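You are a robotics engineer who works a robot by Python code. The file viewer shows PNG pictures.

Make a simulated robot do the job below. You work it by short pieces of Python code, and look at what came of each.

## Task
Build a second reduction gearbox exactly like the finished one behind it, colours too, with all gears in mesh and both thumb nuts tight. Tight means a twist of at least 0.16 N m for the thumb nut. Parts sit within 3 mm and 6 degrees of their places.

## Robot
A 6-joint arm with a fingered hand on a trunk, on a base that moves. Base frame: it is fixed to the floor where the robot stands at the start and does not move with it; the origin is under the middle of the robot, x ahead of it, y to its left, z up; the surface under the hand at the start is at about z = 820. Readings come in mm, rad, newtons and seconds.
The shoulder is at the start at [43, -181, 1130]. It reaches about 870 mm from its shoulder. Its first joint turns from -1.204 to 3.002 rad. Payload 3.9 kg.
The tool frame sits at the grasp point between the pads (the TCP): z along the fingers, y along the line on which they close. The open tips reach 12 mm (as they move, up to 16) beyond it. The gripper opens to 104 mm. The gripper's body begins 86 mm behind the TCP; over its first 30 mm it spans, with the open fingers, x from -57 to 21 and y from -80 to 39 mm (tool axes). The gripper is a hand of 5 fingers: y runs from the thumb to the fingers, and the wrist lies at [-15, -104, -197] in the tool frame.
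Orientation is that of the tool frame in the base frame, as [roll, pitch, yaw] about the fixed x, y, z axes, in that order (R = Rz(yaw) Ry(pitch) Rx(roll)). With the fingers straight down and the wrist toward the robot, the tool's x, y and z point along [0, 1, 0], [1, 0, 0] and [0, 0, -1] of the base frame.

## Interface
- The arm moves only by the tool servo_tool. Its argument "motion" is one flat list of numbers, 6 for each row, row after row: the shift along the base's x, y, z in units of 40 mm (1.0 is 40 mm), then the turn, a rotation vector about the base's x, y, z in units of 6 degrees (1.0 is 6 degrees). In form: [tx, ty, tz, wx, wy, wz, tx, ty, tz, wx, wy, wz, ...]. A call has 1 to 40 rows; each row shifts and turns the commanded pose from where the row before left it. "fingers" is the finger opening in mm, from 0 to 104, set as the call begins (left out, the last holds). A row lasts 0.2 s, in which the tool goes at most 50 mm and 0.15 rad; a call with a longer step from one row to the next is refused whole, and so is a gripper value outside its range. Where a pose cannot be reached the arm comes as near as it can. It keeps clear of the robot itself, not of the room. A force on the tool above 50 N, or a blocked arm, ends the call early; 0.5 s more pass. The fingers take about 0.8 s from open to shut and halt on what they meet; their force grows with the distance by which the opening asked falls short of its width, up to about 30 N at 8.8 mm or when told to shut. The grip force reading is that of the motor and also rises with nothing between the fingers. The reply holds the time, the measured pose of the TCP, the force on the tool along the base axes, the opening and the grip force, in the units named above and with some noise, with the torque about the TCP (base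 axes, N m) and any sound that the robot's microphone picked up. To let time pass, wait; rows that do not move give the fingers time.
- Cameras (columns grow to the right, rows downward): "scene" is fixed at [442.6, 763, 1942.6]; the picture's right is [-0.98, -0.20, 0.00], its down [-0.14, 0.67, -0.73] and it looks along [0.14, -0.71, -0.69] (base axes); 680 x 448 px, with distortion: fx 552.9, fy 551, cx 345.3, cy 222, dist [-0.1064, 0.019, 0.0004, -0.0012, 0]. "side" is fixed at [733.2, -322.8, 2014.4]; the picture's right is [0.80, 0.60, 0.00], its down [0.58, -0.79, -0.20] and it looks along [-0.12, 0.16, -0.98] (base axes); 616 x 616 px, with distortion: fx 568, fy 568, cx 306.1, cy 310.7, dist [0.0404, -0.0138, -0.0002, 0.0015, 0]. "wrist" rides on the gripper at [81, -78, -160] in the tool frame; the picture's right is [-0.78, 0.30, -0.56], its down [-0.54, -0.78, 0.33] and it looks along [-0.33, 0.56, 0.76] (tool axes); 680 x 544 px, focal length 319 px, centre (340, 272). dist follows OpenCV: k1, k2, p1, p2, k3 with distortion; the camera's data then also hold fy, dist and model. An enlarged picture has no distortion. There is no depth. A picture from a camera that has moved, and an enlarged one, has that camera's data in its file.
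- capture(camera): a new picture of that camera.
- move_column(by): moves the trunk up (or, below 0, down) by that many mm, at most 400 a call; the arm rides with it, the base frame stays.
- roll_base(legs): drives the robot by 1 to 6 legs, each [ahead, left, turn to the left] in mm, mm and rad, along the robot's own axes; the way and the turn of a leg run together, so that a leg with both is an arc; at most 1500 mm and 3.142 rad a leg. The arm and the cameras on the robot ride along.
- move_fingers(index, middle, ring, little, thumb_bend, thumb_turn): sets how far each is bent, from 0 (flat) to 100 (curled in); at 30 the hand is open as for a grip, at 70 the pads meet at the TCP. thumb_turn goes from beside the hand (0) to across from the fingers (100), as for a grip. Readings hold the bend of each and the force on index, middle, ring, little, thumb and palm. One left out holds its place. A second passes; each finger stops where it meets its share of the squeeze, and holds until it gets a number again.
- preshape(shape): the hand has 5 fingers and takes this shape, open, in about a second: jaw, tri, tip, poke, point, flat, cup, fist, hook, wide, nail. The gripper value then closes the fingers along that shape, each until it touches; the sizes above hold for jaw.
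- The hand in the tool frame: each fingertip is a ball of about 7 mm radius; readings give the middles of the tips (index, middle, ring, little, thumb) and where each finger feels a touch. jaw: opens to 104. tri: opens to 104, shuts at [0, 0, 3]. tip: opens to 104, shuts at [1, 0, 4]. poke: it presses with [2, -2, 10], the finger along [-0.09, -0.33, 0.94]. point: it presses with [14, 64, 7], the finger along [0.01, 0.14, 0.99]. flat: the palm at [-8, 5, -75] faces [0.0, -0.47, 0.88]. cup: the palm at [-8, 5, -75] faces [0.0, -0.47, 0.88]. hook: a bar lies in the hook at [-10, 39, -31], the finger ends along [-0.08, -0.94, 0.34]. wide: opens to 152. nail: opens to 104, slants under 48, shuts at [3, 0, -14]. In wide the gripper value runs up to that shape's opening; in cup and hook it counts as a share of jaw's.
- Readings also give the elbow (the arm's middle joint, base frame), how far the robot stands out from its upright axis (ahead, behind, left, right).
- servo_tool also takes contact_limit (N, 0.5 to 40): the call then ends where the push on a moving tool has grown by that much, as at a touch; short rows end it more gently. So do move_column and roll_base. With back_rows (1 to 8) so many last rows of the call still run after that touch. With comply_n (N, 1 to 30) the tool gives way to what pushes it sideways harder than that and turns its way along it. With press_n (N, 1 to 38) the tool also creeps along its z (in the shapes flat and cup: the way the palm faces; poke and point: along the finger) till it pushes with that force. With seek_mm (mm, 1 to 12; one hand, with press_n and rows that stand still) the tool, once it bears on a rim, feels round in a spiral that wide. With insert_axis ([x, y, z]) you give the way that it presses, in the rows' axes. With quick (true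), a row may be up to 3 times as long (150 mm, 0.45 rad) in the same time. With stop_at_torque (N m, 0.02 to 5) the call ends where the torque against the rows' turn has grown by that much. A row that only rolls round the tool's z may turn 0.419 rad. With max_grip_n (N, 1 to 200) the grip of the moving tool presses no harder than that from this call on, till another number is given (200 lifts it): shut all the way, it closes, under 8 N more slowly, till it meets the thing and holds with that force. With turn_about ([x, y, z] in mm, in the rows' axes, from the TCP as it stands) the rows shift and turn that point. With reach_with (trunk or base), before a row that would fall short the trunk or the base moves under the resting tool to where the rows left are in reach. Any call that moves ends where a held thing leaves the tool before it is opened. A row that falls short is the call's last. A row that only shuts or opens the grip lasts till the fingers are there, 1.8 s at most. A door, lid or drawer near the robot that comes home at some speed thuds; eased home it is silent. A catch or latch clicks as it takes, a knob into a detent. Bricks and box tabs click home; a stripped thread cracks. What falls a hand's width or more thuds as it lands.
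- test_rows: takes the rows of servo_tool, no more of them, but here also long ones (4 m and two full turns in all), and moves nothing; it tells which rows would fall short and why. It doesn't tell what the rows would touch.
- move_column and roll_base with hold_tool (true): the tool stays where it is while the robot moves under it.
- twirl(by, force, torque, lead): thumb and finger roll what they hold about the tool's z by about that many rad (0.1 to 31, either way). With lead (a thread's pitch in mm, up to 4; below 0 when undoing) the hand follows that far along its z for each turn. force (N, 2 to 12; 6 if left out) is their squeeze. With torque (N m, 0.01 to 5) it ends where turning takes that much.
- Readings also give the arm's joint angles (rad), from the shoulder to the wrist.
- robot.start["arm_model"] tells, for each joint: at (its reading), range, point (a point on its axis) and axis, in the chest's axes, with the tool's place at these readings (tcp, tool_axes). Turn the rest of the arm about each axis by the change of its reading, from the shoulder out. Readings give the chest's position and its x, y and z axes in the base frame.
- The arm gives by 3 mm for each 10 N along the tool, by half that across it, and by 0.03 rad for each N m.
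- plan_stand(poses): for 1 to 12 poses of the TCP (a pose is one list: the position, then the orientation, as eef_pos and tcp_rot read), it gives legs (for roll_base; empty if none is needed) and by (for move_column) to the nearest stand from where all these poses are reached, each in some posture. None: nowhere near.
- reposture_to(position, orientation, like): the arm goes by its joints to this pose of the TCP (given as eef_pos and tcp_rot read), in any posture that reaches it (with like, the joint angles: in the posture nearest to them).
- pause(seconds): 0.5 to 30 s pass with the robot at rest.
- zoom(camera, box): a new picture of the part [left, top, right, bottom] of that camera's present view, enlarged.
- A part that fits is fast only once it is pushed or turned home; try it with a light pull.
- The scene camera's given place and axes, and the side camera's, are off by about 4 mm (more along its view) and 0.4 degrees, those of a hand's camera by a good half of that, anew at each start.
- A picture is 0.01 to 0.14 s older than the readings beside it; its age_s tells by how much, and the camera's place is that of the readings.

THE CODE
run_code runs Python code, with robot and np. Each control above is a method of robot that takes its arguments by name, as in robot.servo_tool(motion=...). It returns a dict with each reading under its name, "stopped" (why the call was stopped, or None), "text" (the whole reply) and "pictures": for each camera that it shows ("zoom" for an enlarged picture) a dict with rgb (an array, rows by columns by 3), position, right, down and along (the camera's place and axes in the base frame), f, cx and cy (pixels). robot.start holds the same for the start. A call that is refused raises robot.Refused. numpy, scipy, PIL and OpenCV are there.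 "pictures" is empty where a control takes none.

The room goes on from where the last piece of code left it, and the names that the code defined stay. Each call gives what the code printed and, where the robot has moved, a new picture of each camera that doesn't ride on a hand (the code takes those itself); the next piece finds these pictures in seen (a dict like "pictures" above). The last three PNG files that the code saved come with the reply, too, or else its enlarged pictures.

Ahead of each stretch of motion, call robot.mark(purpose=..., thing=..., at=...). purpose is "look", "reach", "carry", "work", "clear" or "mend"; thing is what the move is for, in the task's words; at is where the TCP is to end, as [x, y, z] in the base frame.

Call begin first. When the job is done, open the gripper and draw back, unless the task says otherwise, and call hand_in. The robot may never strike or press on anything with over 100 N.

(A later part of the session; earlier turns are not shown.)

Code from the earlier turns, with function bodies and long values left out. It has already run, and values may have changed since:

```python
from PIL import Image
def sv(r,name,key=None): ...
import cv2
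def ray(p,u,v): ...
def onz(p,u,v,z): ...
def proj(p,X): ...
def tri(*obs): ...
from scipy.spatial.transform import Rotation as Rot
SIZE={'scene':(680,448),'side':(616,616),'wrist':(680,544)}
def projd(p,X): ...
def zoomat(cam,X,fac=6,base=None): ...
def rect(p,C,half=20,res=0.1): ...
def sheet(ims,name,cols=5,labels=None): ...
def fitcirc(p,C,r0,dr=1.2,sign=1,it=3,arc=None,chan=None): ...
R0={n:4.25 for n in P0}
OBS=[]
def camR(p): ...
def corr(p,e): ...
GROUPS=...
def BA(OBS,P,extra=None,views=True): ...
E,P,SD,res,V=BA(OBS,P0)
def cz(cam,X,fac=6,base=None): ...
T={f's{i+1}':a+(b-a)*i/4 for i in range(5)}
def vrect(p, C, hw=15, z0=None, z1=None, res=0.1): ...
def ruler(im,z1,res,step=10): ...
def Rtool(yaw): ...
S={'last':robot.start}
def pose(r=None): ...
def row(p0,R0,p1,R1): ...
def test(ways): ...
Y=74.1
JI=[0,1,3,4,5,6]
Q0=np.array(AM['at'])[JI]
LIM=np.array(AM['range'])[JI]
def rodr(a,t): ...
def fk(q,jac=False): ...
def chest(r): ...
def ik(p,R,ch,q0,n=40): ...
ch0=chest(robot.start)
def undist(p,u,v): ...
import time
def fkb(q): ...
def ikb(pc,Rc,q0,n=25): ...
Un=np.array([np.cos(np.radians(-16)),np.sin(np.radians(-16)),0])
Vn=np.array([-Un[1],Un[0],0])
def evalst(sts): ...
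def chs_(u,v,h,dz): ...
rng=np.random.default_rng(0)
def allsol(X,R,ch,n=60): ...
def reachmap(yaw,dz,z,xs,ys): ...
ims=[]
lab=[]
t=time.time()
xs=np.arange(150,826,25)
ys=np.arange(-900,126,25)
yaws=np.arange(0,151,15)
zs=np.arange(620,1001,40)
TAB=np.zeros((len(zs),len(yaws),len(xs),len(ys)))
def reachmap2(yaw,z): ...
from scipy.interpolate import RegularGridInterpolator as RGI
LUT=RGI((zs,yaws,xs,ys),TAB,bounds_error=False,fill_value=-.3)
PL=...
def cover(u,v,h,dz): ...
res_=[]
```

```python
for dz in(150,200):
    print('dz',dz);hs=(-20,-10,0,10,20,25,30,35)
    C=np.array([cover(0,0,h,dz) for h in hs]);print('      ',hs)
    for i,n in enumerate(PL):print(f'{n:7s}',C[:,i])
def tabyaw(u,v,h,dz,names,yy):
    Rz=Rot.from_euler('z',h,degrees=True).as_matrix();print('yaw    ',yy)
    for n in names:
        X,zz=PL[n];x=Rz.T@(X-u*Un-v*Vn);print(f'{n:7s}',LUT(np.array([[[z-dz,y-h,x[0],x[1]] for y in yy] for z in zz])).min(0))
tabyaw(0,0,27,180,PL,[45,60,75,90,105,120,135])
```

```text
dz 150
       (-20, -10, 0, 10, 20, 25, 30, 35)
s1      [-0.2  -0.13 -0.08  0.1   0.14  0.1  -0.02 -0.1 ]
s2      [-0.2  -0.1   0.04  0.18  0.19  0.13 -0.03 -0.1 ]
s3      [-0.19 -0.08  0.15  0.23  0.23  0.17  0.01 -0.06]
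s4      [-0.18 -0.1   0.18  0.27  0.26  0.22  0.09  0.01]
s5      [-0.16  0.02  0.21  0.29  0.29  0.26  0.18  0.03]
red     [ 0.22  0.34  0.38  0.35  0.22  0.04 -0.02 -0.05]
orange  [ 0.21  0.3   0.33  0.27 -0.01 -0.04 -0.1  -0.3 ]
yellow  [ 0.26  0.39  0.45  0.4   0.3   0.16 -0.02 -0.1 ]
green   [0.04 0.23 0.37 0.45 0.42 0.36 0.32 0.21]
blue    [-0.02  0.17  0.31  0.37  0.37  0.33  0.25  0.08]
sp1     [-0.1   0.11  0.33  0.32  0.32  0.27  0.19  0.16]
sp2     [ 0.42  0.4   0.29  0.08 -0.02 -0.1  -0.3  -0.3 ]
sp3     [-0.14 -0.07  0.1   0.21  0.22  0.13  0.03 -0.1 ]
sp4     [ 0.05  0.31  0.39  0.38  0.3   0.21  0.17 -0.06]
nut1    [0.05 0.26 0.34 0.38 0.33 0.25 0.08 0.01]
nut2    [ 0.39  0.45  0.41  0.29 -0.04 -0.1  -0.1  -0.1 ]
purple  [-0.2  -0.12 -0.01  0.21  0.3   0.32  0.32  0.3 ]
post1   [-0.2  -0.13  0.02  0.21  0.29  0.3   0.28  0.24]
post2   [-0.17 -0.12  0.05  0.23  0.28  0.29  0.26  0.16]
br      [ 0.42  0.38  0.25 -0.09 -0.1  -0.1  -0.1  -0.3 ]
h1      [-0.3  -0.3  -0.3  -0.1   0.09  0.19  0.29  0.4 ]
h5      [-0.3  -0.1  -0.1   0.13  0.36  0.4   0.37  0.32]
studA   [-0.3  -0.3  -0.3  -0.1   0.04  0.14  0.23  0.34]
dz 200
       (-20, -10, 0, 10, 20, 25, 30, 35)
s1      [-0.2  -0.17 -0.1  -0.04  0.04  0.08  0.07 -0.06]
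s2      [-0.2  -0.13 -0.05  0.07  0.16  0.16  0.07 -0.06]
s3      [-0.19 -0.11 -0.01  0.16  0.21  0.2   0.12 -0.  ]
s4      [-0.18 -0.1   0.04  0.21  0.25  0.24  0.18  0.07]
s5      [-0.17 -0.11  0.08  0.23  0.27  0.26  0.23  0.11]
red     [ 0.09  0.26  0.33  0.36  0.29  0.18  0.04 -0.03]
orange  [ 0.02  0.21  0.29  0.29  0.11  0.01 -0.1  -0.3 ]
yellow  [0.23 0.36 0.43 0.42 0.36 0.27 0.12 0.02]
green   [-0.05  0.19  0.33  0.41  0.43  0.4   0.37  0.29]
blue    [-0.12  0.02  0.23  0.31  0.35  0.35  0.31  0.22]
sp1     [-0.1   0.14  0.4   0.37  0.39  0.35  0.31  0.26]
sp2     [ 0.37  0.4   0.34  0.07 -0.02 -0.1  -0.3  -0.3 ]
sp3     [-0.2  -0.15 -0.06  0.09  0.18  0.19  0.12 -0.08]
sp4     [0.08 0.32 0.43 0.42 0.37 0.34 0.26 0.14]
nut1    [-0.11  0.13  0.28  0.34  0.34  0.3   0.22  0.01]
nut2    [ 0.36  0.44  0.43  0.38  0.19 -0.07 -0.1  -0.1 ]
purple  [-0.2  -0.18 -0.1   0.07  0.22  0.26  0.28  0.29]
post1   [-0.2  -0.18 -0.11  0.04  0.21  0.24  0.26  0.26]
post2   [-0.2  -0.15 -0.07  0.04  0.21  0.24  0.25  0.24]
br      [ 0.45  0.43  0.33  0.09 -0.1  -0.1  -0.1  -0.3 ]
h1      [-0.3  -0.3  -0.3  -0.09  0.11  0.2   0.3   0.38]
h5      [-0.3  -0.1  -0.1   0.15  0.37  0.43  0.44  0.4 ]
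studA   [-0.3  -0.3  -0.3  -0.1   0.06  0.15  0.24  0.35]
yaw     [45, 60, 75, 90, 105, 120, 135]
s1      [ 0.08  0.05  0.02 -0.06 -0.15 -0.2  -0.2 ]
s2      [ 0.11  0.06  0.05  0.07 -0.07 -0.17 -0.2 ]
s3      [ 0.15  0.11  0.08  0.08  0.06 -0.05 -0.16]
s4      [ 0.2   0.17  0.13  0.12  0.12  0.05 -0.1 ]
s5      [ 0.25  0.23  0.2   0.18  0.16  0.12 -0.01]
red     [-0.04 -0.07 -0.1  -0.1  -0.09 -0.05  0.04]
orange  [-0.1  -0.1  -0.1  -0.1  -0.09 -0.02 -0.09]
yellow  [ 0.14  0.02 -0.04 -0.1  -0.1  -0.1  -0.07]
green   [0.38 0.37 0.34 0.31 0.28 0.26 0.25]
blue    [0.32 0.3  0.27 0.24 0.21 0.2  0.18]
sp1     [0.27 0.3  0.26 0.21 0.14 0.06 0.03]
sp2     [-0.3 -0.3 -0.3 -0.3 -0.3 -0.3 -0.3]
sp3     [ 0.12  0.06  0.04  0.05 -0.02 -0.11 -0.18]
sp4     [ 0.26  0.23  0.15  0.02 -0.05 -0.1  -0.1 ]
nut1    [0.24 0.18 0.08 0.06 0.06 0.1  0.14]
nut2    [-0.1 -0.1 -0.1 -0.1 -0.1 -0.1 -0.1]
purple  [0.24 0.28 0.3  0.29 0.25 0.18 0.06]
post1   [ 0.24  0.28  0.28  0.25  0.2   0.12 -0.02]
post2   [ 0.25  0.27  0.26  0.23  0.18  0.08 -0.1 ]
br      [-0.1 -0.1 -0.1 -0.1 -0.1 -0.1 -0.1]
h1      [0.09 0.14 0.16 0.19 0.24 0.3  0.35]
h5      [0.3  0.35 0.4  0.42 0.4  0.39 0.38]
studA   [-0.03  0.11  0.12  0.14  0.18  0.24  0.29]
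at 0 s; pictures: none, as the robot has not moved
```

```python
from scipy.interpolate import CubicSpline, PchipInterpolator
from scipy.spatial.transform import Slerp
def simpath(poses,ch,q):
    out=[]
    for p,R in poses:
        qq,e,pts,sm=ikb(((np.array(p)-ch[0])@ch[1])[None],(ch[1].T@R.as_matrix())[None],q,12)
        dq=abs(qq[0]-q).max();q=qq[0];out.append((q,e[0],sm[0],np.minimum(q-LIM[:,0],LIM[:,1]-q).min(),dq,ch[1]@pts[0,2]+ch[0]))
    return out
def summ(o): return 'err %.3f sm %.2f mg %.2f dq %.2f elz %.0f'%(max(a[1] for a in o),min(a[2] for a in o),min(a[3] for a in o),max(a[4] for a in o),min(a[5][2] for a in o))+' q '+str(o[-1][0])
def lin(p0,R0,p1,R1,n):
    s=Slerp([0,1],Rot.concatenate([R0,R1]));return [(np.array(p0)+(np.array(p1)-p0)*k/n,s(k/n)) for k in range(1,n+1)]
for dz in(150,170):
  for h in(10,15,20):
    ch=chs_(0,0,h,dz);a,b=fk(Q0);p0=ch[1]@a+ch[0];R0_=Rot.from_matrix(ch[1]@b)
    for yaw in(50,60,75):
        g=np.r_[T['s1'][:2],960];g2=np.r_[T['s1'][:2],890]
        o=simpath(lin(p0,R0_,g,Rtool(yaw),20)+lin(g,Rtool(yaw),g2,Rtool(yaw),4),ch,Q0);print(dz,h,yaw,summ(o))
```

```text
150 10 50 err 0.233 sm 0.00 mg 0.03 dq 0.31 elz 1114 q [ 0.88  0.69  0.62  0.24 -0.91  0.42]
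150 10 60 err 0.251 sm 0.00 mg 0.03 dq 0.35 elz 1118 q [ 0.88  0.73  0.62  0.4  -0.89  0.17]
150 10 75 err 0.238 sm 0.00 mg 0.04 dq 0.30 elz 1136 q [ 1.03  0.75  0.42  0.63 -0.86 -0.32]
150 15 50 err 0.330 sm 0.00 mg 0.00 dq 0.35 elz 1195 q [-1.15  2.17  1.01  1.54 -0.09  1.53]
150 15 60 err 0.342 sm 0.00 mg 0.03 dq 0.31 elz 1111 q [ 0.68  0.86  0.77  0.54 -0.91  0.27]
150 15 75 err 0.742 sm 0.00 mg 0.00 dq 0.59 elz 1217 q [-1.15  2.25  0.6   2.86 -0.4  -0.62]
150 20 50 err 0.475 sm 0.00 mg 0.00 dq 0.54 elz 1112 q [ 0.46  0.97  0.87  0.53 -0.92  0.62]
150 20 60 err 0.427 sm 0.00 mg 0.02 dq 0.31 elz 1120 q [ 0.44  1.    0.87  0.71 -0.86  0.39]
150 20 75 err 0.449 sm 0.00 mg 0.02 dq 0.31 elz 1133 q [ 0.51  1.03  0.77  0.97 -0.84 -0.07]
170 10 50 err 0.229 sm 0.00 mg 0.03 dq 0.36 elz 1131 q [ 0.93  0.67  0.49  0.21 -0.82  0.39]
170 10 60 err 0.268 sm 0.00 mg 0.04 dq 0.30 elz 1137 q [ 0.94  0.7   0.48  0.39 -0.8   0.12]
170 10 75 err 0.256 sm 0.00 mg 0.04 dq 0.33 elz 1150 q [ 1.    0.74  0.41  0.65 -0.82 -0.33]
170 15 50 err 0.353 sm 0.00 mg 0.02 dq 0.31 elz 1125 q [ 0.73  0.79  0.67  0.35 -0.87  0.48]
170 15 60 err 0.571 sm 0.00 mg 0.00 dq 0.76 elz 1229 q [-1.15  2.28  0.76  2.86 -0.17 -0.03]
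170 15 75 err 0.357 sm 0.00 mg 0.03 dq 0.31 elz 1150 q [ 0.86  0.85  0.48  0.77 -0.82 -0.29]
170 20 50 err 0.467 sm 0.00 mg 0.00 dq 0.60 elz 1126 q [ 0.5   0.93  0.79  0.5  -0.87  0.59]
170 20 60 err 0.462 sm 0.00 mg 0.00 dq 0.61 elz 1228 q [-1.15  2.03  0.98  1.47  0.08  1.43]
170 20 75 err 0.410 sm 0.00 mg 0.00 dq 0.45 elz 1150 q [ 0.58  0.99  0.66  0.95 -0.81 -0.16]
at 0 s; pictures: none, as the robot has not moved
```

```python
for dz,h in((160,15),(160,18)):
    ch=chs_(0,0,h,dz)
    for yaw in(45,60,75):
      for z in(890,960):
        g=np.r_[T['s1'][:2],z];q,e,pts,sm=ikb(((g-ch[0])@ch[1])[None],(ch[1].T@Rtool(yaw).as_matrix())[None],np.array([.5,.6,1.2,.4,-1.2,.2]),40);print(dz,h,yaw,z,q[0],e,sm)
qs=Q0+(q[0]-Q0)*np.linspace(0,1,11)[:,None];a,b,J,pts=fkb(qs)
for i in range(11):print(ch[1]@a[i]+ch[0],np.degrees(Rot.from_matrix(ch[1]@b[i]).as_euler('xyz')),round(np.linalg.det(J[i]),2))
```

```text
160 15 45 890 [ 0.72  0.79  0.7   0.28 -0.93  0.6 ] [0.] [0.14]
160 15 45 960 [ 0.68  0.88  0.94  0.36 -1.14  0.63] [0.] [0.18]
160 15 60 890 [ 0.7   0.84  0.72  0.53 -0.88  0.25] [0.] [0.13]
160 15 60 960 [ 0.63  0.95  0.96  0.59 -1.06  0.34] [0.] [0.17]
160 15 75 890 [ 0.8   0.87  0.58  0.78 -0.86 -0.23] [0.] [0.08]
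160 15 75 960 [ 0.68  0.98  0.88  0.82 -1.03 -0.04] [0.] [0.14]
160 18 45 890 [ 0.6   0.87  0.78  0.37 -0.94  0.66] [0.] [0.15]
160 18 45 960 [ 0.53  0.99  1.    0.47 -1.12  0.71] [0.] [0.17]
160 18 60 890 [ 0.56  0.92  0.79  0.62 -0.86  0.31] [0.] [0.14]
160 18 60 960 [ 0.47  1.05  1.01  0.71 -1.01  0.43] [0.] [0.15]
160 18 75 890 [ 0.65  0.95  0.67  0.88 -0.85 -0.16] [0.] [0.09]
160 18 75 960 [ 0.51  1.09  0.94  0.95 -0.97  0.03] [0.] [0.13]
[ 466.94 -453.59 1404.09] [179.97   0.19 108.03] 0.31
[ 506.37 -467.4  1382.16] [177.38  -1.77 104.75] 0.24
[ 542.97 -482.17 1354.53] [175.5   -3.55 101.26] 0.16
[ 575.94 -497.5  1321.06] [174.31  -5.04  97.59] 0.08
[ 604.49 -512.95 1281.86] [173.77  -6.09  93.81] -0.0
[ 627.84 -527.98 1237.29] [173.83  -6.62  90.  ] -0.09
[ 645.3  -542.07 1187.91] [174.4   -6.55  86.27] -0.17
[ 656.32 -554.68 1134.52] [175.39  -5.83  82.76] -0.24
[ 660.49 -565.32 1078.05] [176.69  -4.47  79.62] -0.3
[ 657.61 -573.52 1019.52] [178.25  -2.5   76.99] -0.35
[ 647.68 -578.89  960.  ] [180.   0.  75.] -0.39
at 0 s; pictures: none, as the robot has not moved
```

```python
n=400000
q=rng.uniform(LIM[:,0],LIM[:,1],(n,6));a,b,J,pts=fkb(q);Rw=ch0[1]@b;keep=Rw[:,2,2]<-.95
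q=q[keep];a=a[keep]@ch0[1].T+ch0[0];Rw=Rw[keep];det=np.linalg.det(J[keep]);yaw=np.degrees(np.arctan2(Rw[:,1,0],Rw[:,0,0]))
ims=[];lab=[]
for sgn6 in(-1,1):
  for sd in(1,-1):
    for z0,z1 in((620,740),(740,860),(860,980),(980,1120)):
        im=np.zeros((220,300,3),np.uint8)
        for x in(0,200,400,600,800):im[int((900-x)/5)]=(70,70,200)
        for y in(200,0,-200,-400,-600,-800):im[:,int((400-y)/5)]=(70,70,200) if y else (255,255,255)
        m=(np.sign(q[:,4])==sgn6)&(np.sign(det)==sd)&(a[:,2]>z0)&(a[:,2]<z1)
        for X,yw in zip(a[m],yaw[m]):cv2.circle(im,(int((400-X[1])/5),int((900-X[0])/5)),2,(255,255,0) if 20<yw<150 else (200,0,0),-1)
        ims.append(im);lab.append(f'q6 {sgn6} det {sd} z{z0}')
sheet(ims,'a.png',4,lab)
```

```text
at 0 s; pictures: a.png
```

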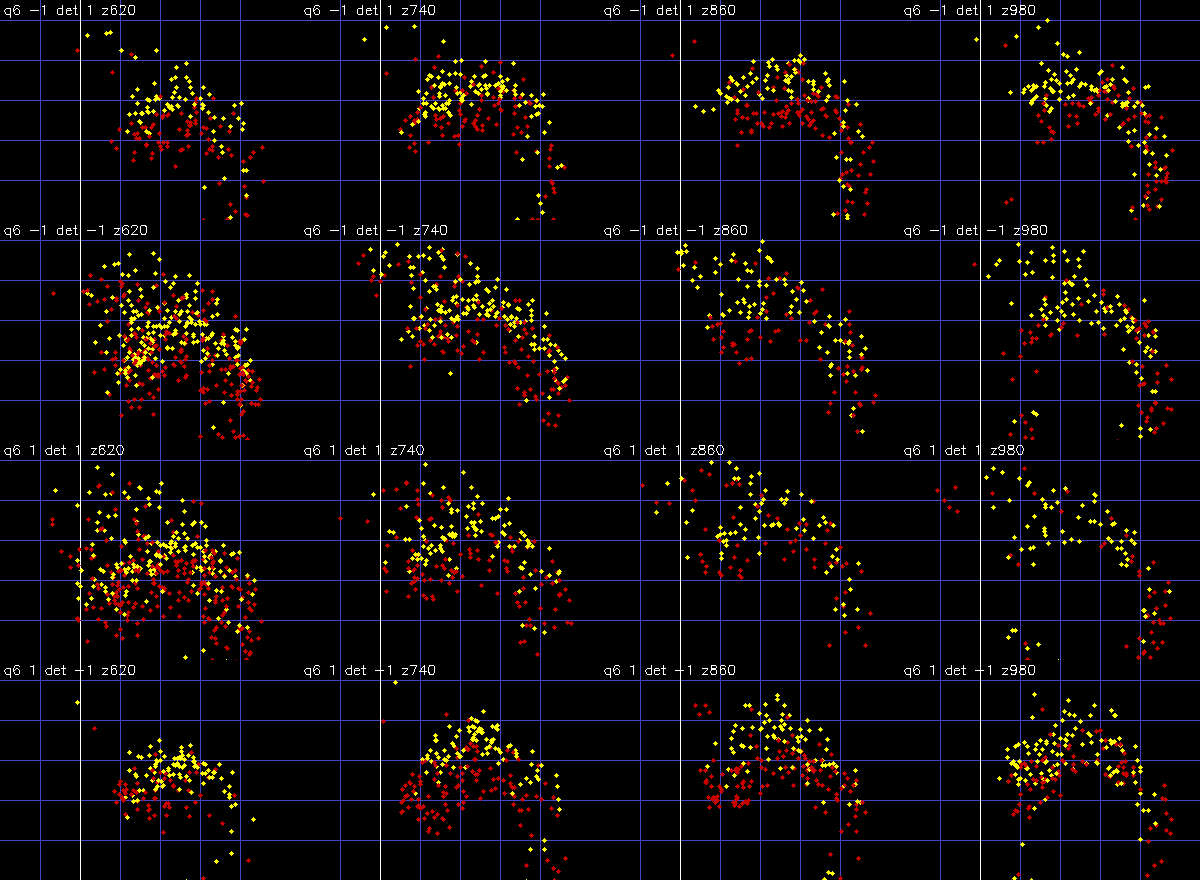

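```python
QW=np.array([.5,.4,1.5,.2,-1.3,.2])
def marg(st,poses):
    ch=chs_(*st);X=np.array([p for p,y in poses]);R=np.array([Rtool(y).as_matrix() for p,y in poses])
    q,e,pts,sm=ikb((X-ch[0])@ch[1],ch[1].T@R,QW,30);mg=np.minimum(q-LIM[:,0],LIM[:,1]-q).min(1)
    return np.where(e<2e-3,np.minimum(mg,sm),-.1)
def at(X,zs,yaw):return [(np.r_[X[:2],z],yaw) for z in zs]
for yaw in(60,75):
  print('s1',yaw,sorted([(round(float(marg((u,v,h,160),at(T['s1'],(890,980),yaw)).min()),2),u,v,h) for u in(0,40,80) for v in(-60,0,60) for h in(0,5,10,15,20)])[::-1][:12])
print(sorted([(round(float(marg((u,v,h,160),at(P['h1'],(850,980),74)+at(T['studA'],(880,980),74)+at(P['purple'],(860,950),74)).min()),2),u,v,h) for u in(0,40,80) for v in(-60,0,60,120) for h in(20,25,30,35,40)])[::-1][:20])
```

```text
s1 60 [(0.35, 80, -60, 0), (0.3, 80, -60, 5), (0.29, 80, 0, 0), (0.28, 40, -60, 5), (0.26, 40, -60, 10), (0.26, 40, -60, 0), (0.25, 80, 0, 5), (0.22, 80, 60, 0), (0.22, 40, 0, 5), (0.21, 80, 60, 5), (0.21, 80, -60, 10), (0.21, 40, 0, 10)]
s1 75 [(0.32, 80, -60, 0), (0.27, 80, -60, 5), (0.26, 80, 0, 0), (0.25, 40, -60, 5), (0.24, 40, -60, 10), (0.24, 40, -60, 0), (0.23, 80, 0, 5), (0.19, 80, 60, 5), (0.19, 40, 0, 10), (0.18, 80, 60, 0), (0.18, 80, -60, 10), (0.18, 40, 0, 5)]
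[(0.24, 0, -60, 40), (0.23, 0, 0, 35), (0.22, 0, 60, 30), (0.19, 0, 120, 25), (0.19, 0, -60, 35), (0.18, 40, -60, 40), (0.17, 40, 0, 35), (0.16, 0, 0, 30), (0.14, 40, -60, 35), (0.13, 40, 60, 30), (0.12, 0, 120, 30), (0.12, 0, 60, 25), (0.11, 80, -60, 40), (0.1, 0, -60, 30), (0.09, 40, 120, 25), (0.09, 0, 120, 20), (0.08, 40, 0, 30), (0.08, 0, 60, 35), (0.07, 0, 0, 40), (0.07, 0, 0, 25)]
at 0 s; pictures: none, as the robot has not moved
```

```python
def show(r,keys=('eef_pos','ft_force','ft_torque','finger_gap','grasp_force','stopped')):
    S['last']=r if 'eef_pos' in r else S['last']
    print(' | '.join(f'{k}: {r.get(k)}' for k in keys),'| rpy',np.degrees(r['tcp_rot']).round(2))
    return r
robot.mark(purpose='reach',thing='first shaft',at=[float(T['s1'][0]),float(T['s1'][1]),892.])
r=show(robot.preshape(shape='tri'));print(r['text'])
r=show(robot.move_column(by=160));print(r['text'])
r=show(robot.roll_base(legs=[[60,-80,0]]));print(r['text'])
```

```text
eef_pos: [304.8, -582.1, 1241.1] | ft_force: [0.6, -0.5, 0.0] | ft_torque: [0.02, 0.0, 0.0] | finger_gap: 102.3 | grasp_force: 0.1 | stopped: None | rpy [-179.97   -0.11   89.95]
clock: 0.9
eef_pos: [304.8, -582.1, 1241.1]
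tcp_rot: [-3.141, -0.002, 1.57]
ft_force: [0.6, -0.5, 0.0]
ft_torque: [0.02, 0.0, 0.0]
finger_gap: 102.3
grasp_force: 0.1
shape: tri
bend: [31.0, 30.0, 92.0, 92.0, 30.0, 97.0]
finger forces: [0.1, 0.1, 0.0, 0.0, 0.0, 0.1]
fingertips: [[7.6, 58.8, 2.7], [-8.5, 58.4, 4.7], [-24.8, -7.8, -50.7], [-37.0, -9.4, -55.1], [0.1, -58.7, 2.3]]
joint angles: [0.918, 1.869, 0.0, 1.56, 1.866, -1.719, -0.012]
elbow: [-5.0, -499.8, 1218.2]
trunk travel left (down, up): [-239.0, 218.0]
robot x, y, heading: [-1.1, 0.1, -0.002]
stands out: [381.0, 284.0, 284.0, 644.0]
chest position: [3.1, -4.7, 1133.8]
chest axes: [[0.9921, 0.0006, -0.1253], [0.0, 1.0, 0.0044], [0.1253, -0.0044, 0.9921]]
eef_pos: [304.4, -582.0, 1399.3] | ft_force: [0.5, -0.6, 0.2] | ft_torque: [0.01, -0.03, -0.03] | finger_gap: 102.3 | grasp_force: 0.1 | stopped: None | rpy [-179.97   -0.23   90.07]
clock: 3.5
eef_pos: [304.4, -582.0, 1399.3]
tcp_rot: [-3.141, -0.004, 1.572]
ft_force: [0.5, -0.6, 0.2]
ft_torque: [0.01, -0.03, -0.03]
finger_gap: 102.3
grasp_force: 0.1
shape: tri
bend: [31.0, 30.0, 95.0, 96.0, 30.0, 97.0]
finger forces: [0.0, 0.1, 0.0, 0.0, 0.0, 0.1]
fingertips: [[7.6, 58.8, 2.7], [-8.5, 58.4, 4.7], [-25.5, -7.5, -55.4], [-36.0, -8.0, -60.8], [0.3, -59.2, 2.3]]
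joint angles: [0.628, 1.95, 0.0, 1.525, 1.951, -1.56, -0.044]
elbow: [-35.2, -486.9, 1414.3]
trunk travel left (down, up): [-399.0, 58.0]
robot x, y, heading: [-1.1, 0.1, -0.002]
stands out: [380.0, 284.0, 284.0, 645.0]
chest position: [-27.7, -6.0, 1296.8]
chest axes: [[1.0, 0.0001, -0.0096], [0.0, 1.0, 0.0046], [0.0096, -0.0046, 0.9999]]
eef_pos: [365.1, -663.5, 1399.1] | ft_force: [-1.1, 0.1, 0.7] | ft_torque: [0.01, 0.0, 0.02] | finger_gap: 102.3 | grasp_force: 0.1 | stopped: None | rpy [-179.97   -0.23   90.07]
clock: 5.3
eef_pos: [365.1, -663.5, 1399.1]
tcp_rot: [-3.141, -0.004, 1.572]
ft_force: [-1.1, 0.1, 0.7]
ft_torque: [0.01, 0.0, 0.02]
finger_gap: 102.3
grasp_force: 0.1
shape: tri
bend: [31.0, 30.0, 95.0, 96.0, 30.0, 97.0]
finger forces: [0.0, 0.0, 0.0, 0.0, 0.0, 0.0]
fingertips: [[7.6, 58.8, 2.7], [-8.5, 58.4, 4.7], [-25.5, -7.5, -55.4], [-36.0, -8.0, -60.8], [0.3, -59.2, 2.3]]
joint angles: [0.627, 1.955, 0.0, 1.527, 1.957, -1.559, -0.042]
elbow: [25.5, -566.7, 1414.8]
trunk travel left (down, up): [-399.0, 58.0]
robot x, y, heading: [55.6, -81.8, 0.003]
stands out: [381.0, 326.0, 289.0, 645.0]
chest position: [32.2, -88.6, 1296.5]
chest axes: [[0.9999, 0.0002, -0.0101], [-0.0002, 1.0, 0.0056], [0.0101, -0.0056, 0.9999]]
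at 5 s; pictures: scene, side
```

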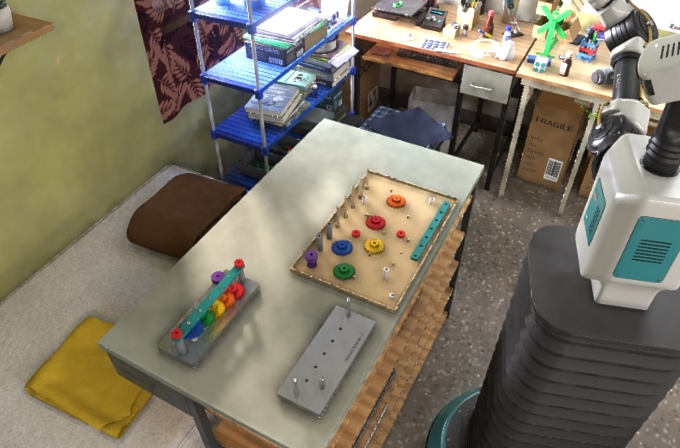

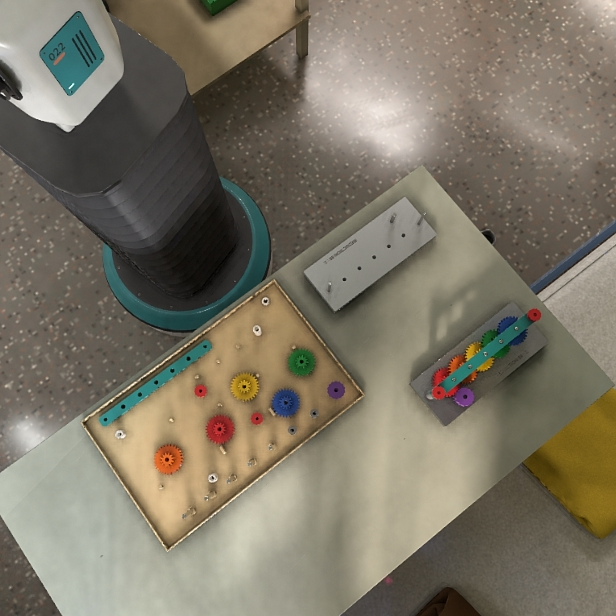

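```python
r=S['last'];chn=chest(r);CH_LOC=(np.array([-26.6,-6.1,1296.8]),Rot.from_rotvec([-.005,.01,0]).as_matrix())
def chxy(x,y,h):
    Rz=Rot.from_euler('z',h,degrees=True).as_matrix();return np.array([x,y,0])+Rz@CH_LOC[0],Rz@CH_LOC[1]
def chs_(u,v,h,dz=0):
    X=u*Un+v*Vn;return chxy(X[0],X[1],h)
def solve(X,yaw,ch=None):
    ch=ch or chest(S['last']);q,e,pts,sm=ikb(((np.array(X)-ch[0])@ch[1])[None],(ch[1].T@Rtool(yaw).as_matrix())[None],QW,40);return q[0],e[0],sm[0]
for yaw in(60,75):
    for z in(890,960,1000):print(yaw,z,solve(np.r_[T['s1'][:2],z],yaw))
qn=np.array(r['joint angles'])[JI];a,b=fk(qn);print(chn[1]@a+chn[0],r['eef_pos'])
def wcap():
    p=dict(robot.capture(camera='wrist')['pictures']['wrist']);p['cam']='wrist';return p
w1=wcap();Image.fromarray(w1['rgb']).save('a.png')
R0.update({f'h{i}':4.15 for i in range(1,6)})
def addview(w,names,vid,cam='wrist',png='b.png',dr=1.2,shift=None):
    ims=[];lab=[];new=[]
    for n in names:
        X=P[n];u,v=projd(w,X)
        if not(8<u<SIZE[cam][0]-8 and 8<v<SIZE[cam][1]-8) or (X-w['position'])@w['along']<0:continue
        q=zoomat(cam,X,6,w);q['vid']=vid;qc=corr(q,E[cam])
        C=X.copy()
        if shift is not None:C[:2]+=shift
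        else:
            # coarse: darkest disc nearby
            im=rect(qc,X,12,.2).astype(np.float32).sum(2);k=np.hypot(*np.mgrid[-30:31,-30:31])*.2;rr=R0[n]
            K=((k>rr+.3)&(k<rr+1.5))/((k>rr+.3)&(k<rr+1.5)).sum()-((k<rr-.3)&(k>rr-2))/((k<rr-.3)&(k>rr-2)).sum()
            s=cv2.filter2D(im,-1,K)[30:90,30:90];i,j=np.unravel_index(s.argmax(),s.shape);C[0]-=(i-29.5)*.2;C[1]-=(j-29.5)*.2
        C,rr,e=fitcirc(qc,C,R0[n],dr);im=rect(qc,C,10,.1);cv2.circle(im,(100,100),int(rr*10),(0,255,0),1)
        ims.append(im);lab.append(f'{n} {rr:.2f} {e:.2f}');print(n,(C-X)[:2],round(rr,2),round(e,2))
        if e<.16 and abs(rr-R0[n])<.35:new.append((cam,q,n,*proj(qc,C)))
    if ims:sheet(ims,png,6,lab)
    return new
GOOD=['green','blue','yellow','red','orange','purple','post1','post2','nut1','nut2','br0','br6']
new=addview(w1,GOOD,'v1')
```

```text
60 890 (array([ 0.63,  0.43,  1.02,  0.15, -1.07,  0.34]), np.float64(6.011732967680209e-16), np.float64(0.2955569473855744))
60 960 (array([ 0.66,  0.48,  1.19,  0.18, -1.26,  0.34]), np.float64(5.108267972522832e-16), np.float64(0.328818126172331))
60 1000 (array([ 0.7 ,  0.49,  1.25,  0.19, -1.36,  0.34]), np.float64(5.448782147417257e-16), np.float64(0.3332782743985787))
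75 890 (array([ 0.63,  0.49,  1.02,  0.39, -1.05,  0.01]), np.float64(7.105729073626789e-16), np.float64(0.27261180709163957))
75 960 (array([ 0.66,  0.54,  1.19,  0.4 , -1.24,  0.06]), np.float64(4.1154774015223686e-16), np.float64(0.3075885177180076))
75 1000 (array([ 0.7 ,  0.56,  1.25,  0.41, -1.33,  0.07]), np.float64(1.0682283781080624e-15), np.float64(0.3123304609956434))
[ 363.06 -658.38 1403.59] [365.1, -663.5, 1399.1]
green [-1.1  -0.86] 4.23 0.05
blue [-1.06 -0.78] 4.22 0.06
yellow [-1.02 -0.72] 4.24 0.05
red [-1.04 -0.72] 4.22 0.06
orange [-1.02 -0.73] 4.21 0.06
purple [-1.13 -0.87] 4.21 0.08
post1 [-1.12 -0.92] 3.45 0.08
post2 [-1.03 -0.84] 3.48 0.1
nut1 [-1.09 -0.81] 3.29 0.06
nut2 [-1.   -0.64] 3.33 0.04
br0 [-1.12 -0.64] 3.63 0.04
br6 [-1.02 -0.67] 3.63 0.04
at 5 s; pictures: a.png, b.png
```

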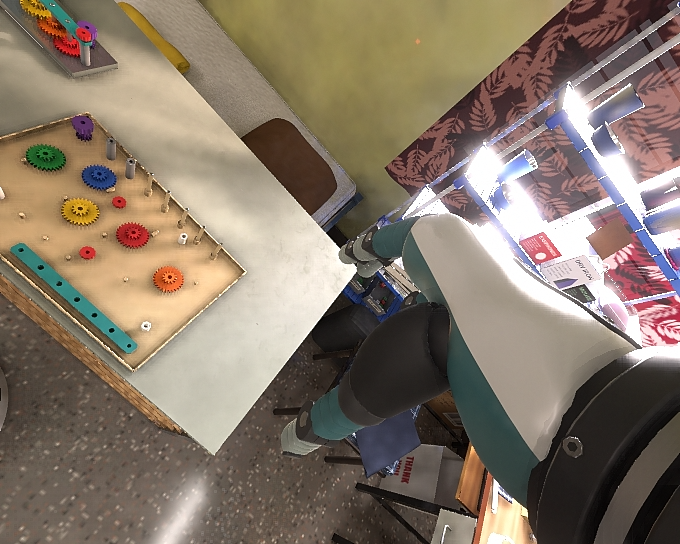

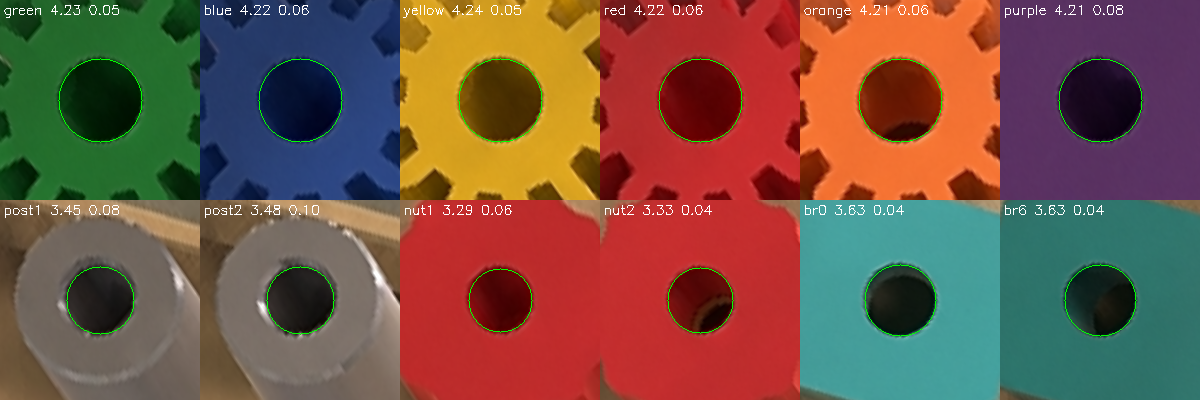

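```python
OBS+=new
def q7(q):return [float(v) for v in np.r_[q[:2],0,q[2:]]]
g=np.r_[T['s1'][:2],965];q,e,sm=solve(g,Y)
r=show(robot.reposture_to(position=[float(v) for v in g],orientation=[float(np.pi),0.,float(np.radians(Y))],like=q7(q)));print(r['text'],q)
w2=wcap();Image.fromarray(w2['rgb']).save('a.png')
new=addview(w2,GOOD,'v2')
```

```text
eef_pos: [647.5, -578.5, 964.3] | ft_force: [-0.1, 0.4, 0.6] | ft_torque: [-0.03, 0.0, 0.02] | finger_gap: 102.3 | grasp_force: 0.1 | stopped: None | rpy [179.97  -0.29  74.14]
clock: 9.8
eef_pos: [647.5, -578.5, 964.3]
tcp_rot: [3.141, -0.005, 1.294]
ft_force: [-0.1, 0.4, 0.6]
ft_torque: [-0.03, 0.0, 0.02]
finger_gap: 102.3
grasp_force: 0.1
shape: tri
bend: [31.0, 30.0, 95.0, 96.0, 30.0, 97.0]
finger forces: [0.1, 0.0, 0.0, 0.0, 0.0, 0.0]
fingertips: [[7.6, 58.8, 2.7], [-8.5, 58.4, 4.7], [-25.5, -7.5, -55.4], [-36.0, -8.0, -60.8], [0.3, -59.2, 2.3]]
joint angles: [0.653, 0.545, 0.0, 1.22, 0.401, -1.26, 0.087]
elbow: [265.9, -432.0, 1086.6]
trunk travel left (down, up): [-399.0, 58.0]
robot x, y, heading: [55.3, -81.5, 0.003]
stands out: [660.0, 325.0, 289.0, 565.0]
chest position: [34.9, -85.0, 1296.7]
chest axes: [[0.9999, 0.0, -0.0111], [0.0, 1.0, 0.0035], [0.0111, -0.0035, 0.9999]] [ 0.66  0.54  1.2   0.39 -1.25  0.08]
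orange [-1.   -1.76] 4.28 0.02
at 10 s; pictures: scene, side, a.png, b.png
```

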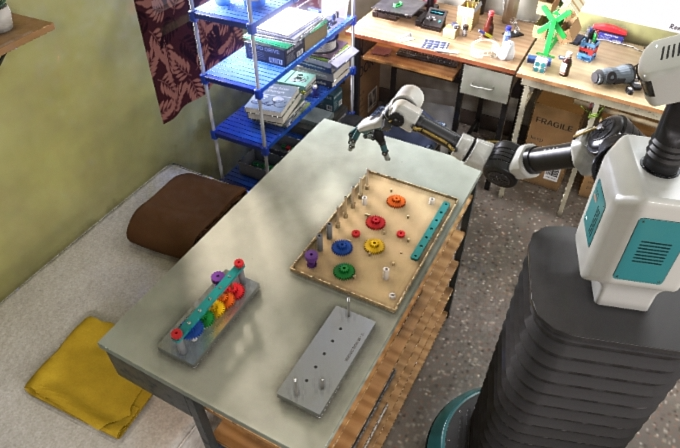

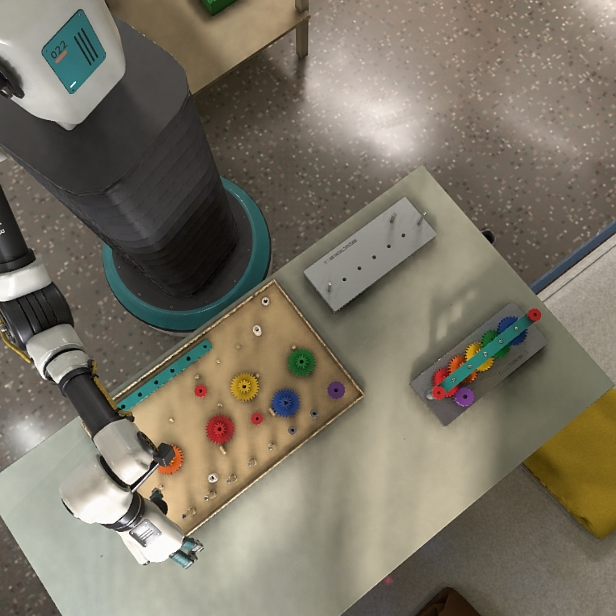

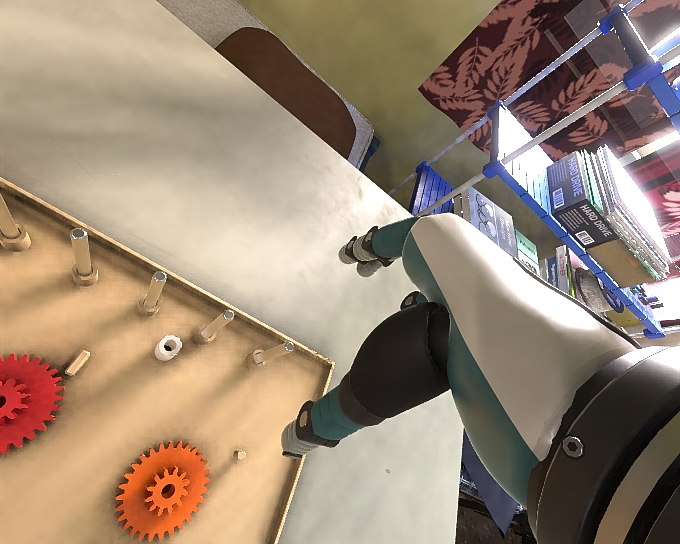

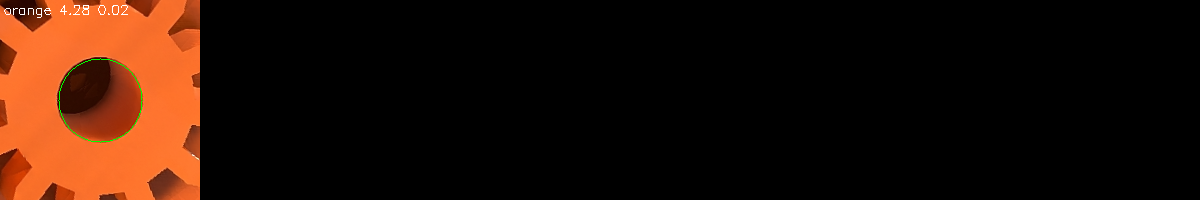

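```python
OBS+=new
def tips(r=None):
    r=r or S['last'];p,R=pose(r);return p+R.apply(np.array(r['fingertips']))
def drawballs(q,Xs,rad=7,col=(0,255,0)):
    im=np.ascontiguousarray(np.array(q['rgb']).astype(np.uint8))
    for X in Xs:
        uv=proj(q,X);d=np.linalg.norm(X-q['position']);w=(X-q['position'])@q['along']
        dirn=(X-q['position'])/d;e1=np.cross(dirn,[0,0,1.]);e1/=np.linalg.norm(e1);e2=np.cross(dirn,e1);th=np.linspace(0,6.283,40)
        pts=proj(q,X+rad*(np.cos(th)[:,None]*e1+np.sin(th)[:,None]*e2))
        cv2.polylines(im,[(pts*16).astype(np.int32)],True,col,1,cv2.LINE_AA,4);cv2.circle(im,tuple(int(v) for v in uv),1,col,-1)
    return im
tp=tips();ims=[]
ims.append(drawballs(cz('scene',tp[[0,4]].mean(0),8),tp))
ims.append(drawballs(cz('side',tp[0],10),tp))
ims.append(drawballs(cz('wrist',tp[0],6,w2),tp))
ims.append(drawballs(cz('wrist',tp[4],6,w2),tp))
sheet(ims,'a.png',2)
ims=[];lab=[]
for n in('s1','s2','s3','s4'):
    P[n]=T[n].copy();P[n][2]=904.7;R0[n]=2.5
    for c,b in(('wrist',w2),('side',None),('scene',None)):
        ims.append(rect(cz(c,P[n],6,b),P[n],8,.08));lab.append(n+c)
sheet(ims,'b.png',6,lab)
```

```text
at 10 s; pictures: a.png, b.png
```

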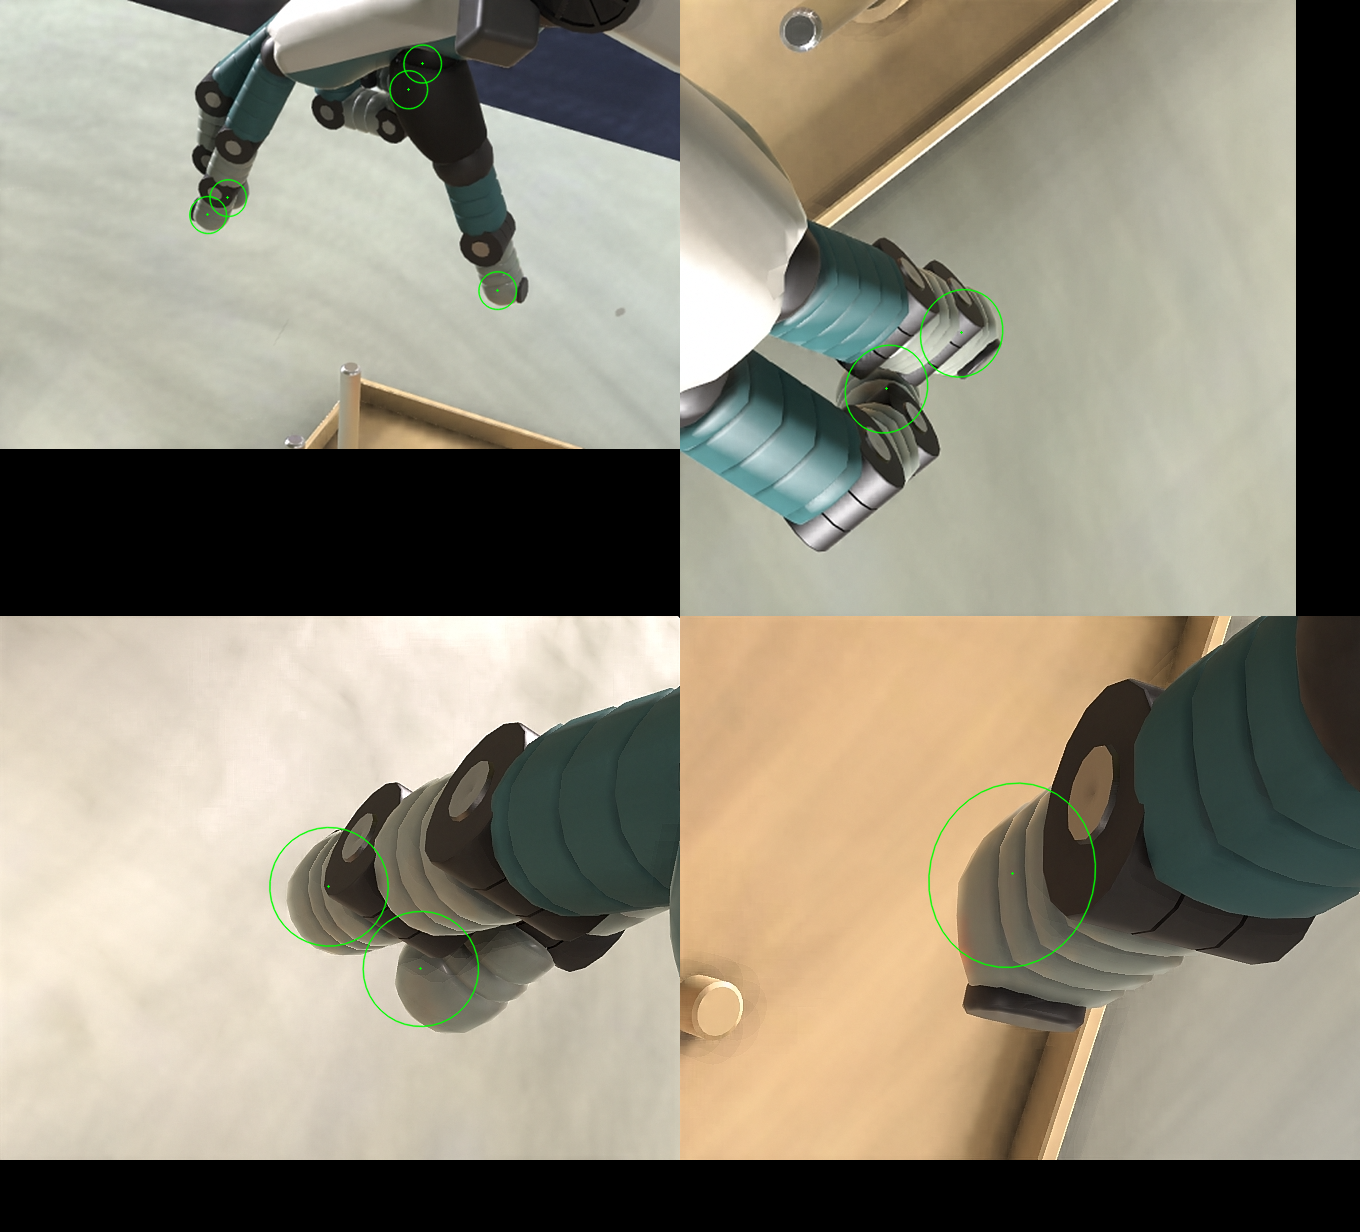

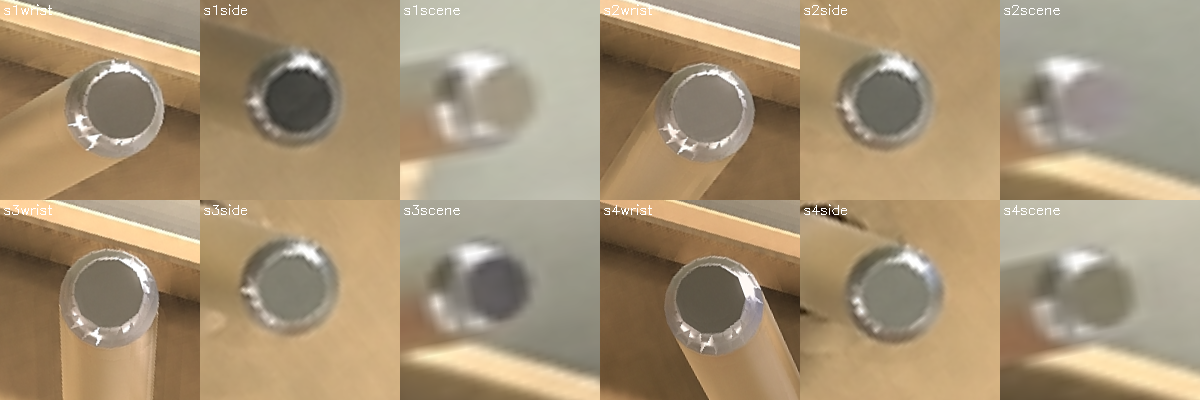

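```python
qi=zoomat('wrist',tp[0],6,w2);qt=zoomat('wrist',tp[4],6,w2);qi['vid']=qt['vid']='v2'
qs_=zoomat('scene',tp[[0,4]].mean(0),8);qd=zoomat('side',tp[0],10)
TIPOBS=[('wrist',qi,'sptipI',341,901-616),('wrist',qi,'sptipM',447,981-616),('scene',qs_,'sptipT',500,290),('scene',qs_,'sptipI',208.5,214.5),('side',qd,'sptipM',880-680,392)]
TP2={'sptipI':tp[0],'sptipM':tp[1],'sptipT':tp[4]};P.update(TP2)
offs={'s1':((121,104),(98,99),(98,98)),'s2':((105,104),(87,101),(90,101)),'s3':((108,92),(93,88),(97,87)),'s4':((110,99),(95,93),(101,94))}
new=[];ims=[]
for n in offs:
    for (c,b),(u,v) in zip((('wrist',w2),('side',None),('scene',None)),offs[n]):
        q=zoomat(c,P[n],6,b);q['vid']='v2';qc=corr(q,E[c]);C=P[n]+[-(v-100)*.08,-(u-100)*.08,0]
        if c!='scene':C,rr,e=fitcirc(qc,C,2.75,.4);print(n,c,C-P[n],rr,e)
        new.append((c,q,n,*proj(qc,C)))
GROUPS.append(['s1','s2','s3','s4','s5'])
OBS+=new+TIPOBS
def extra(X,E_):return np.concatenate([(X[n]-TP2[n])/.3 for n in TP2])
E,Pn,SD,res,V=BA(OBS,P,extra);print(V)
for n in Pn:print(n,Pn[n],Pn[n]-P[n],SD[n])
print(res[-17:])
```

```text
s1 wrist [-0.42 -1.69  0.  ] 2.7346115214087914 0.03602230918260796
s1 side [-0.04  0.18  0.  ] 2.6504195932516836 0.0674036719959199
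s2 wrist [-0.71 -0.61  0.  ] 2.753967839986753 0.027766296217806907
s2 side [-0.22  0.92  0.  ] 2.618810896187596 0.07475622805512128
s3 wrist [ 0.52 -0.7   0.  ] 2.7317101047161447 0.026801355250536396
s3 side [0.96 0.64 0.  ] 2.6401522740699663 0.08789976544006395
s4 wrist [ 0.04 -0.84  0.  ] 2.727872206167423 0.02661043235319127
s4 side [0.37 0.34 0.  ] 2.5709314087738746 0.08756129191051354
rms 0.08875437783888288
scene [-4.44  2.68  4.4   0.44  0.01 -0.2 ] [2.2  1.14 1.66 0.04 0.07 0.06]
side [ 2.74 -0.07  4.47  0.09  0.16  0.14] [1.03 1.45 1.04 0.07 0.05 0.08]
wrist [-1.35 -1.47 -1.83 -0.03  0.18  0.34] [0.46 0.46 0.71 0.06 0.05 0.07]
[[-0.05 -0.05  0.09  0.03  0.   -0.01]
 [-0.08 -0.04 -0.01 -0.01 -0.02  0.03]
 [ 0.12  0.08 -0.08 -0.02  0.02 -0.01]]
blue [ 671.27 -300.82  843.07] [1.53 0.57 0.36] [0.5  0.55 0.49]
br0 [ 397.8  -544.18  833.13] [1.02 1.77 0.23] [0.38 0.58 0.53]
br6 [ 466.16 -307.98  833.13] [1.73 1.25 0.23] [0.49 0.63 0.53]
green [ 647.62 -214.51  843.05] [1.81 0.52 0.34] [0.59 0.6  0.49]
h1 [661.1  135.83 841.18] [2.94 0.12 0.23] [1.04 0.85 0.58]
h2 [649.89  97.02 841.18] [2.83 0.2  0.23] [0.99 0.82 0.58]
h3 [638.63  58.27 841.16] [2.71 0.27 0.23] [0.94 0.8  0.58]
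h4 [627.43  19.44 841.18] [2.6  0.35 0.23] [0.88 0.77 0.58]
h5 [616.3  -19.35 841.18] [2.49 0.43 0.23] [0.83 0.75 0.58]
mnutA [ 898.01 -113.21  917.66] [ 1.82 -0.43  0.35] [0.78 0.68 0.54]
mnutB [963.71 123.71 917.65] [ 2.52 -0.91  0.34] [1.11 0.84 0.55]
mpurple [948.26 -83.3  885.41] [ 1.86 -0.63  0.47] [0.84 0.71 0.54]
nut1 [ 643.38 -361.07  837.23] [1.36 0.71 0.36] [0.43 0.52 0.5 ]
nut2 [ 516.7  -385.42  837.22] [1.42 1.19 0.34] [0.42 0.56 0.5 ]
orange [ 549.45 -529.57  843.05] [0.93 1.22 0.35] [0.33 0.49 0.49]
post1 [ 730.99 -284.17  880.81] [1.47 0.33 0.38] [0.52 0.54 0.49]
post2 [ 715.5  -335.79  880.83] [1.34 0.45 0.38] [0.46 0.52 0.49]
purple [ 738.93 -221.53  869.24] [1.67 0.25 0.39] [0.6  0.58 0.5 ]
red [ 595.89 -421.94  843.05] [1.21 0.96 0.35] [0.37 0.5  0.49]
s1 [ 648.34 -577.59  905.37] [0.67 1.3  0.67] [0.28 0.43 0.47]
s2 [ 661.32 -528.7   905.37] [0.55 1.94 0.67] [0.29 0.44 0.47]
s3 [ 675.7  -480.9   905.39] [1.84 1.48 0.69] [0.32 0.45 0.47]
s4 [ 688.37 -433.1   905.39] [1.42 1.02 0.69] [0.36 0.48 0.47]
sp1 [ 508.67 -155.75  833.82] [2.17 0.94 0.19] [0.7  0.77 0.8 ]
sp2 [ 441.6  -548.16  842.71] [0.97 1.65 0.29] [0.42 0.61 0.69]
sp3 [ 643.77 -503.28  852.15] [0.87 0.92 0.45] [0.39 0.51 0.63]
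sp4 [ 535.21 -217.35  860.89] [1.93 0.91 0.18] [0.62 0.67 0.64]
sptipI [ 706.18 -587.1   961.56] [ 0.03  0.15 -0.11] [0.25 0.28 0.28]
sptipM [ 701.37 -602.89  959.84] [ 0.   -0.27  0.25] [0.24 0.3  0.31]
sptipT [ 590.52 -561.96  961.87] [-0.12  0.06 -0.1 ] [0.26 0.29 0.28]
yellow [ 583.74 -324.81  843.05] [1.54 0.89 0.35] [0.46 0.55 0.49]
[[-0.03  0.02]
 [ 0.07  0.  ]
 [ 0.04 -0.09]
 [ 0.05 -0.04]
 [ 0.03 -0.06]
 [ 0.04 -0.04]
 [ 0.05 -0.01]
 [-0.03 -0.03]
 [-0.03  0.07]
 [-0.    0.02]
 [-0.02  0.02]
 [-0.03  0.05]
 [ 0.4  -0.16]
 [-0.8   0.03]
 [-0.15 -0.18]
 [ 0.19  0.13]
 [-0.01  0.07]]
at 10 s; pictures: 165_zoom.png, 166_zoom.png, 167_zoom.png
```

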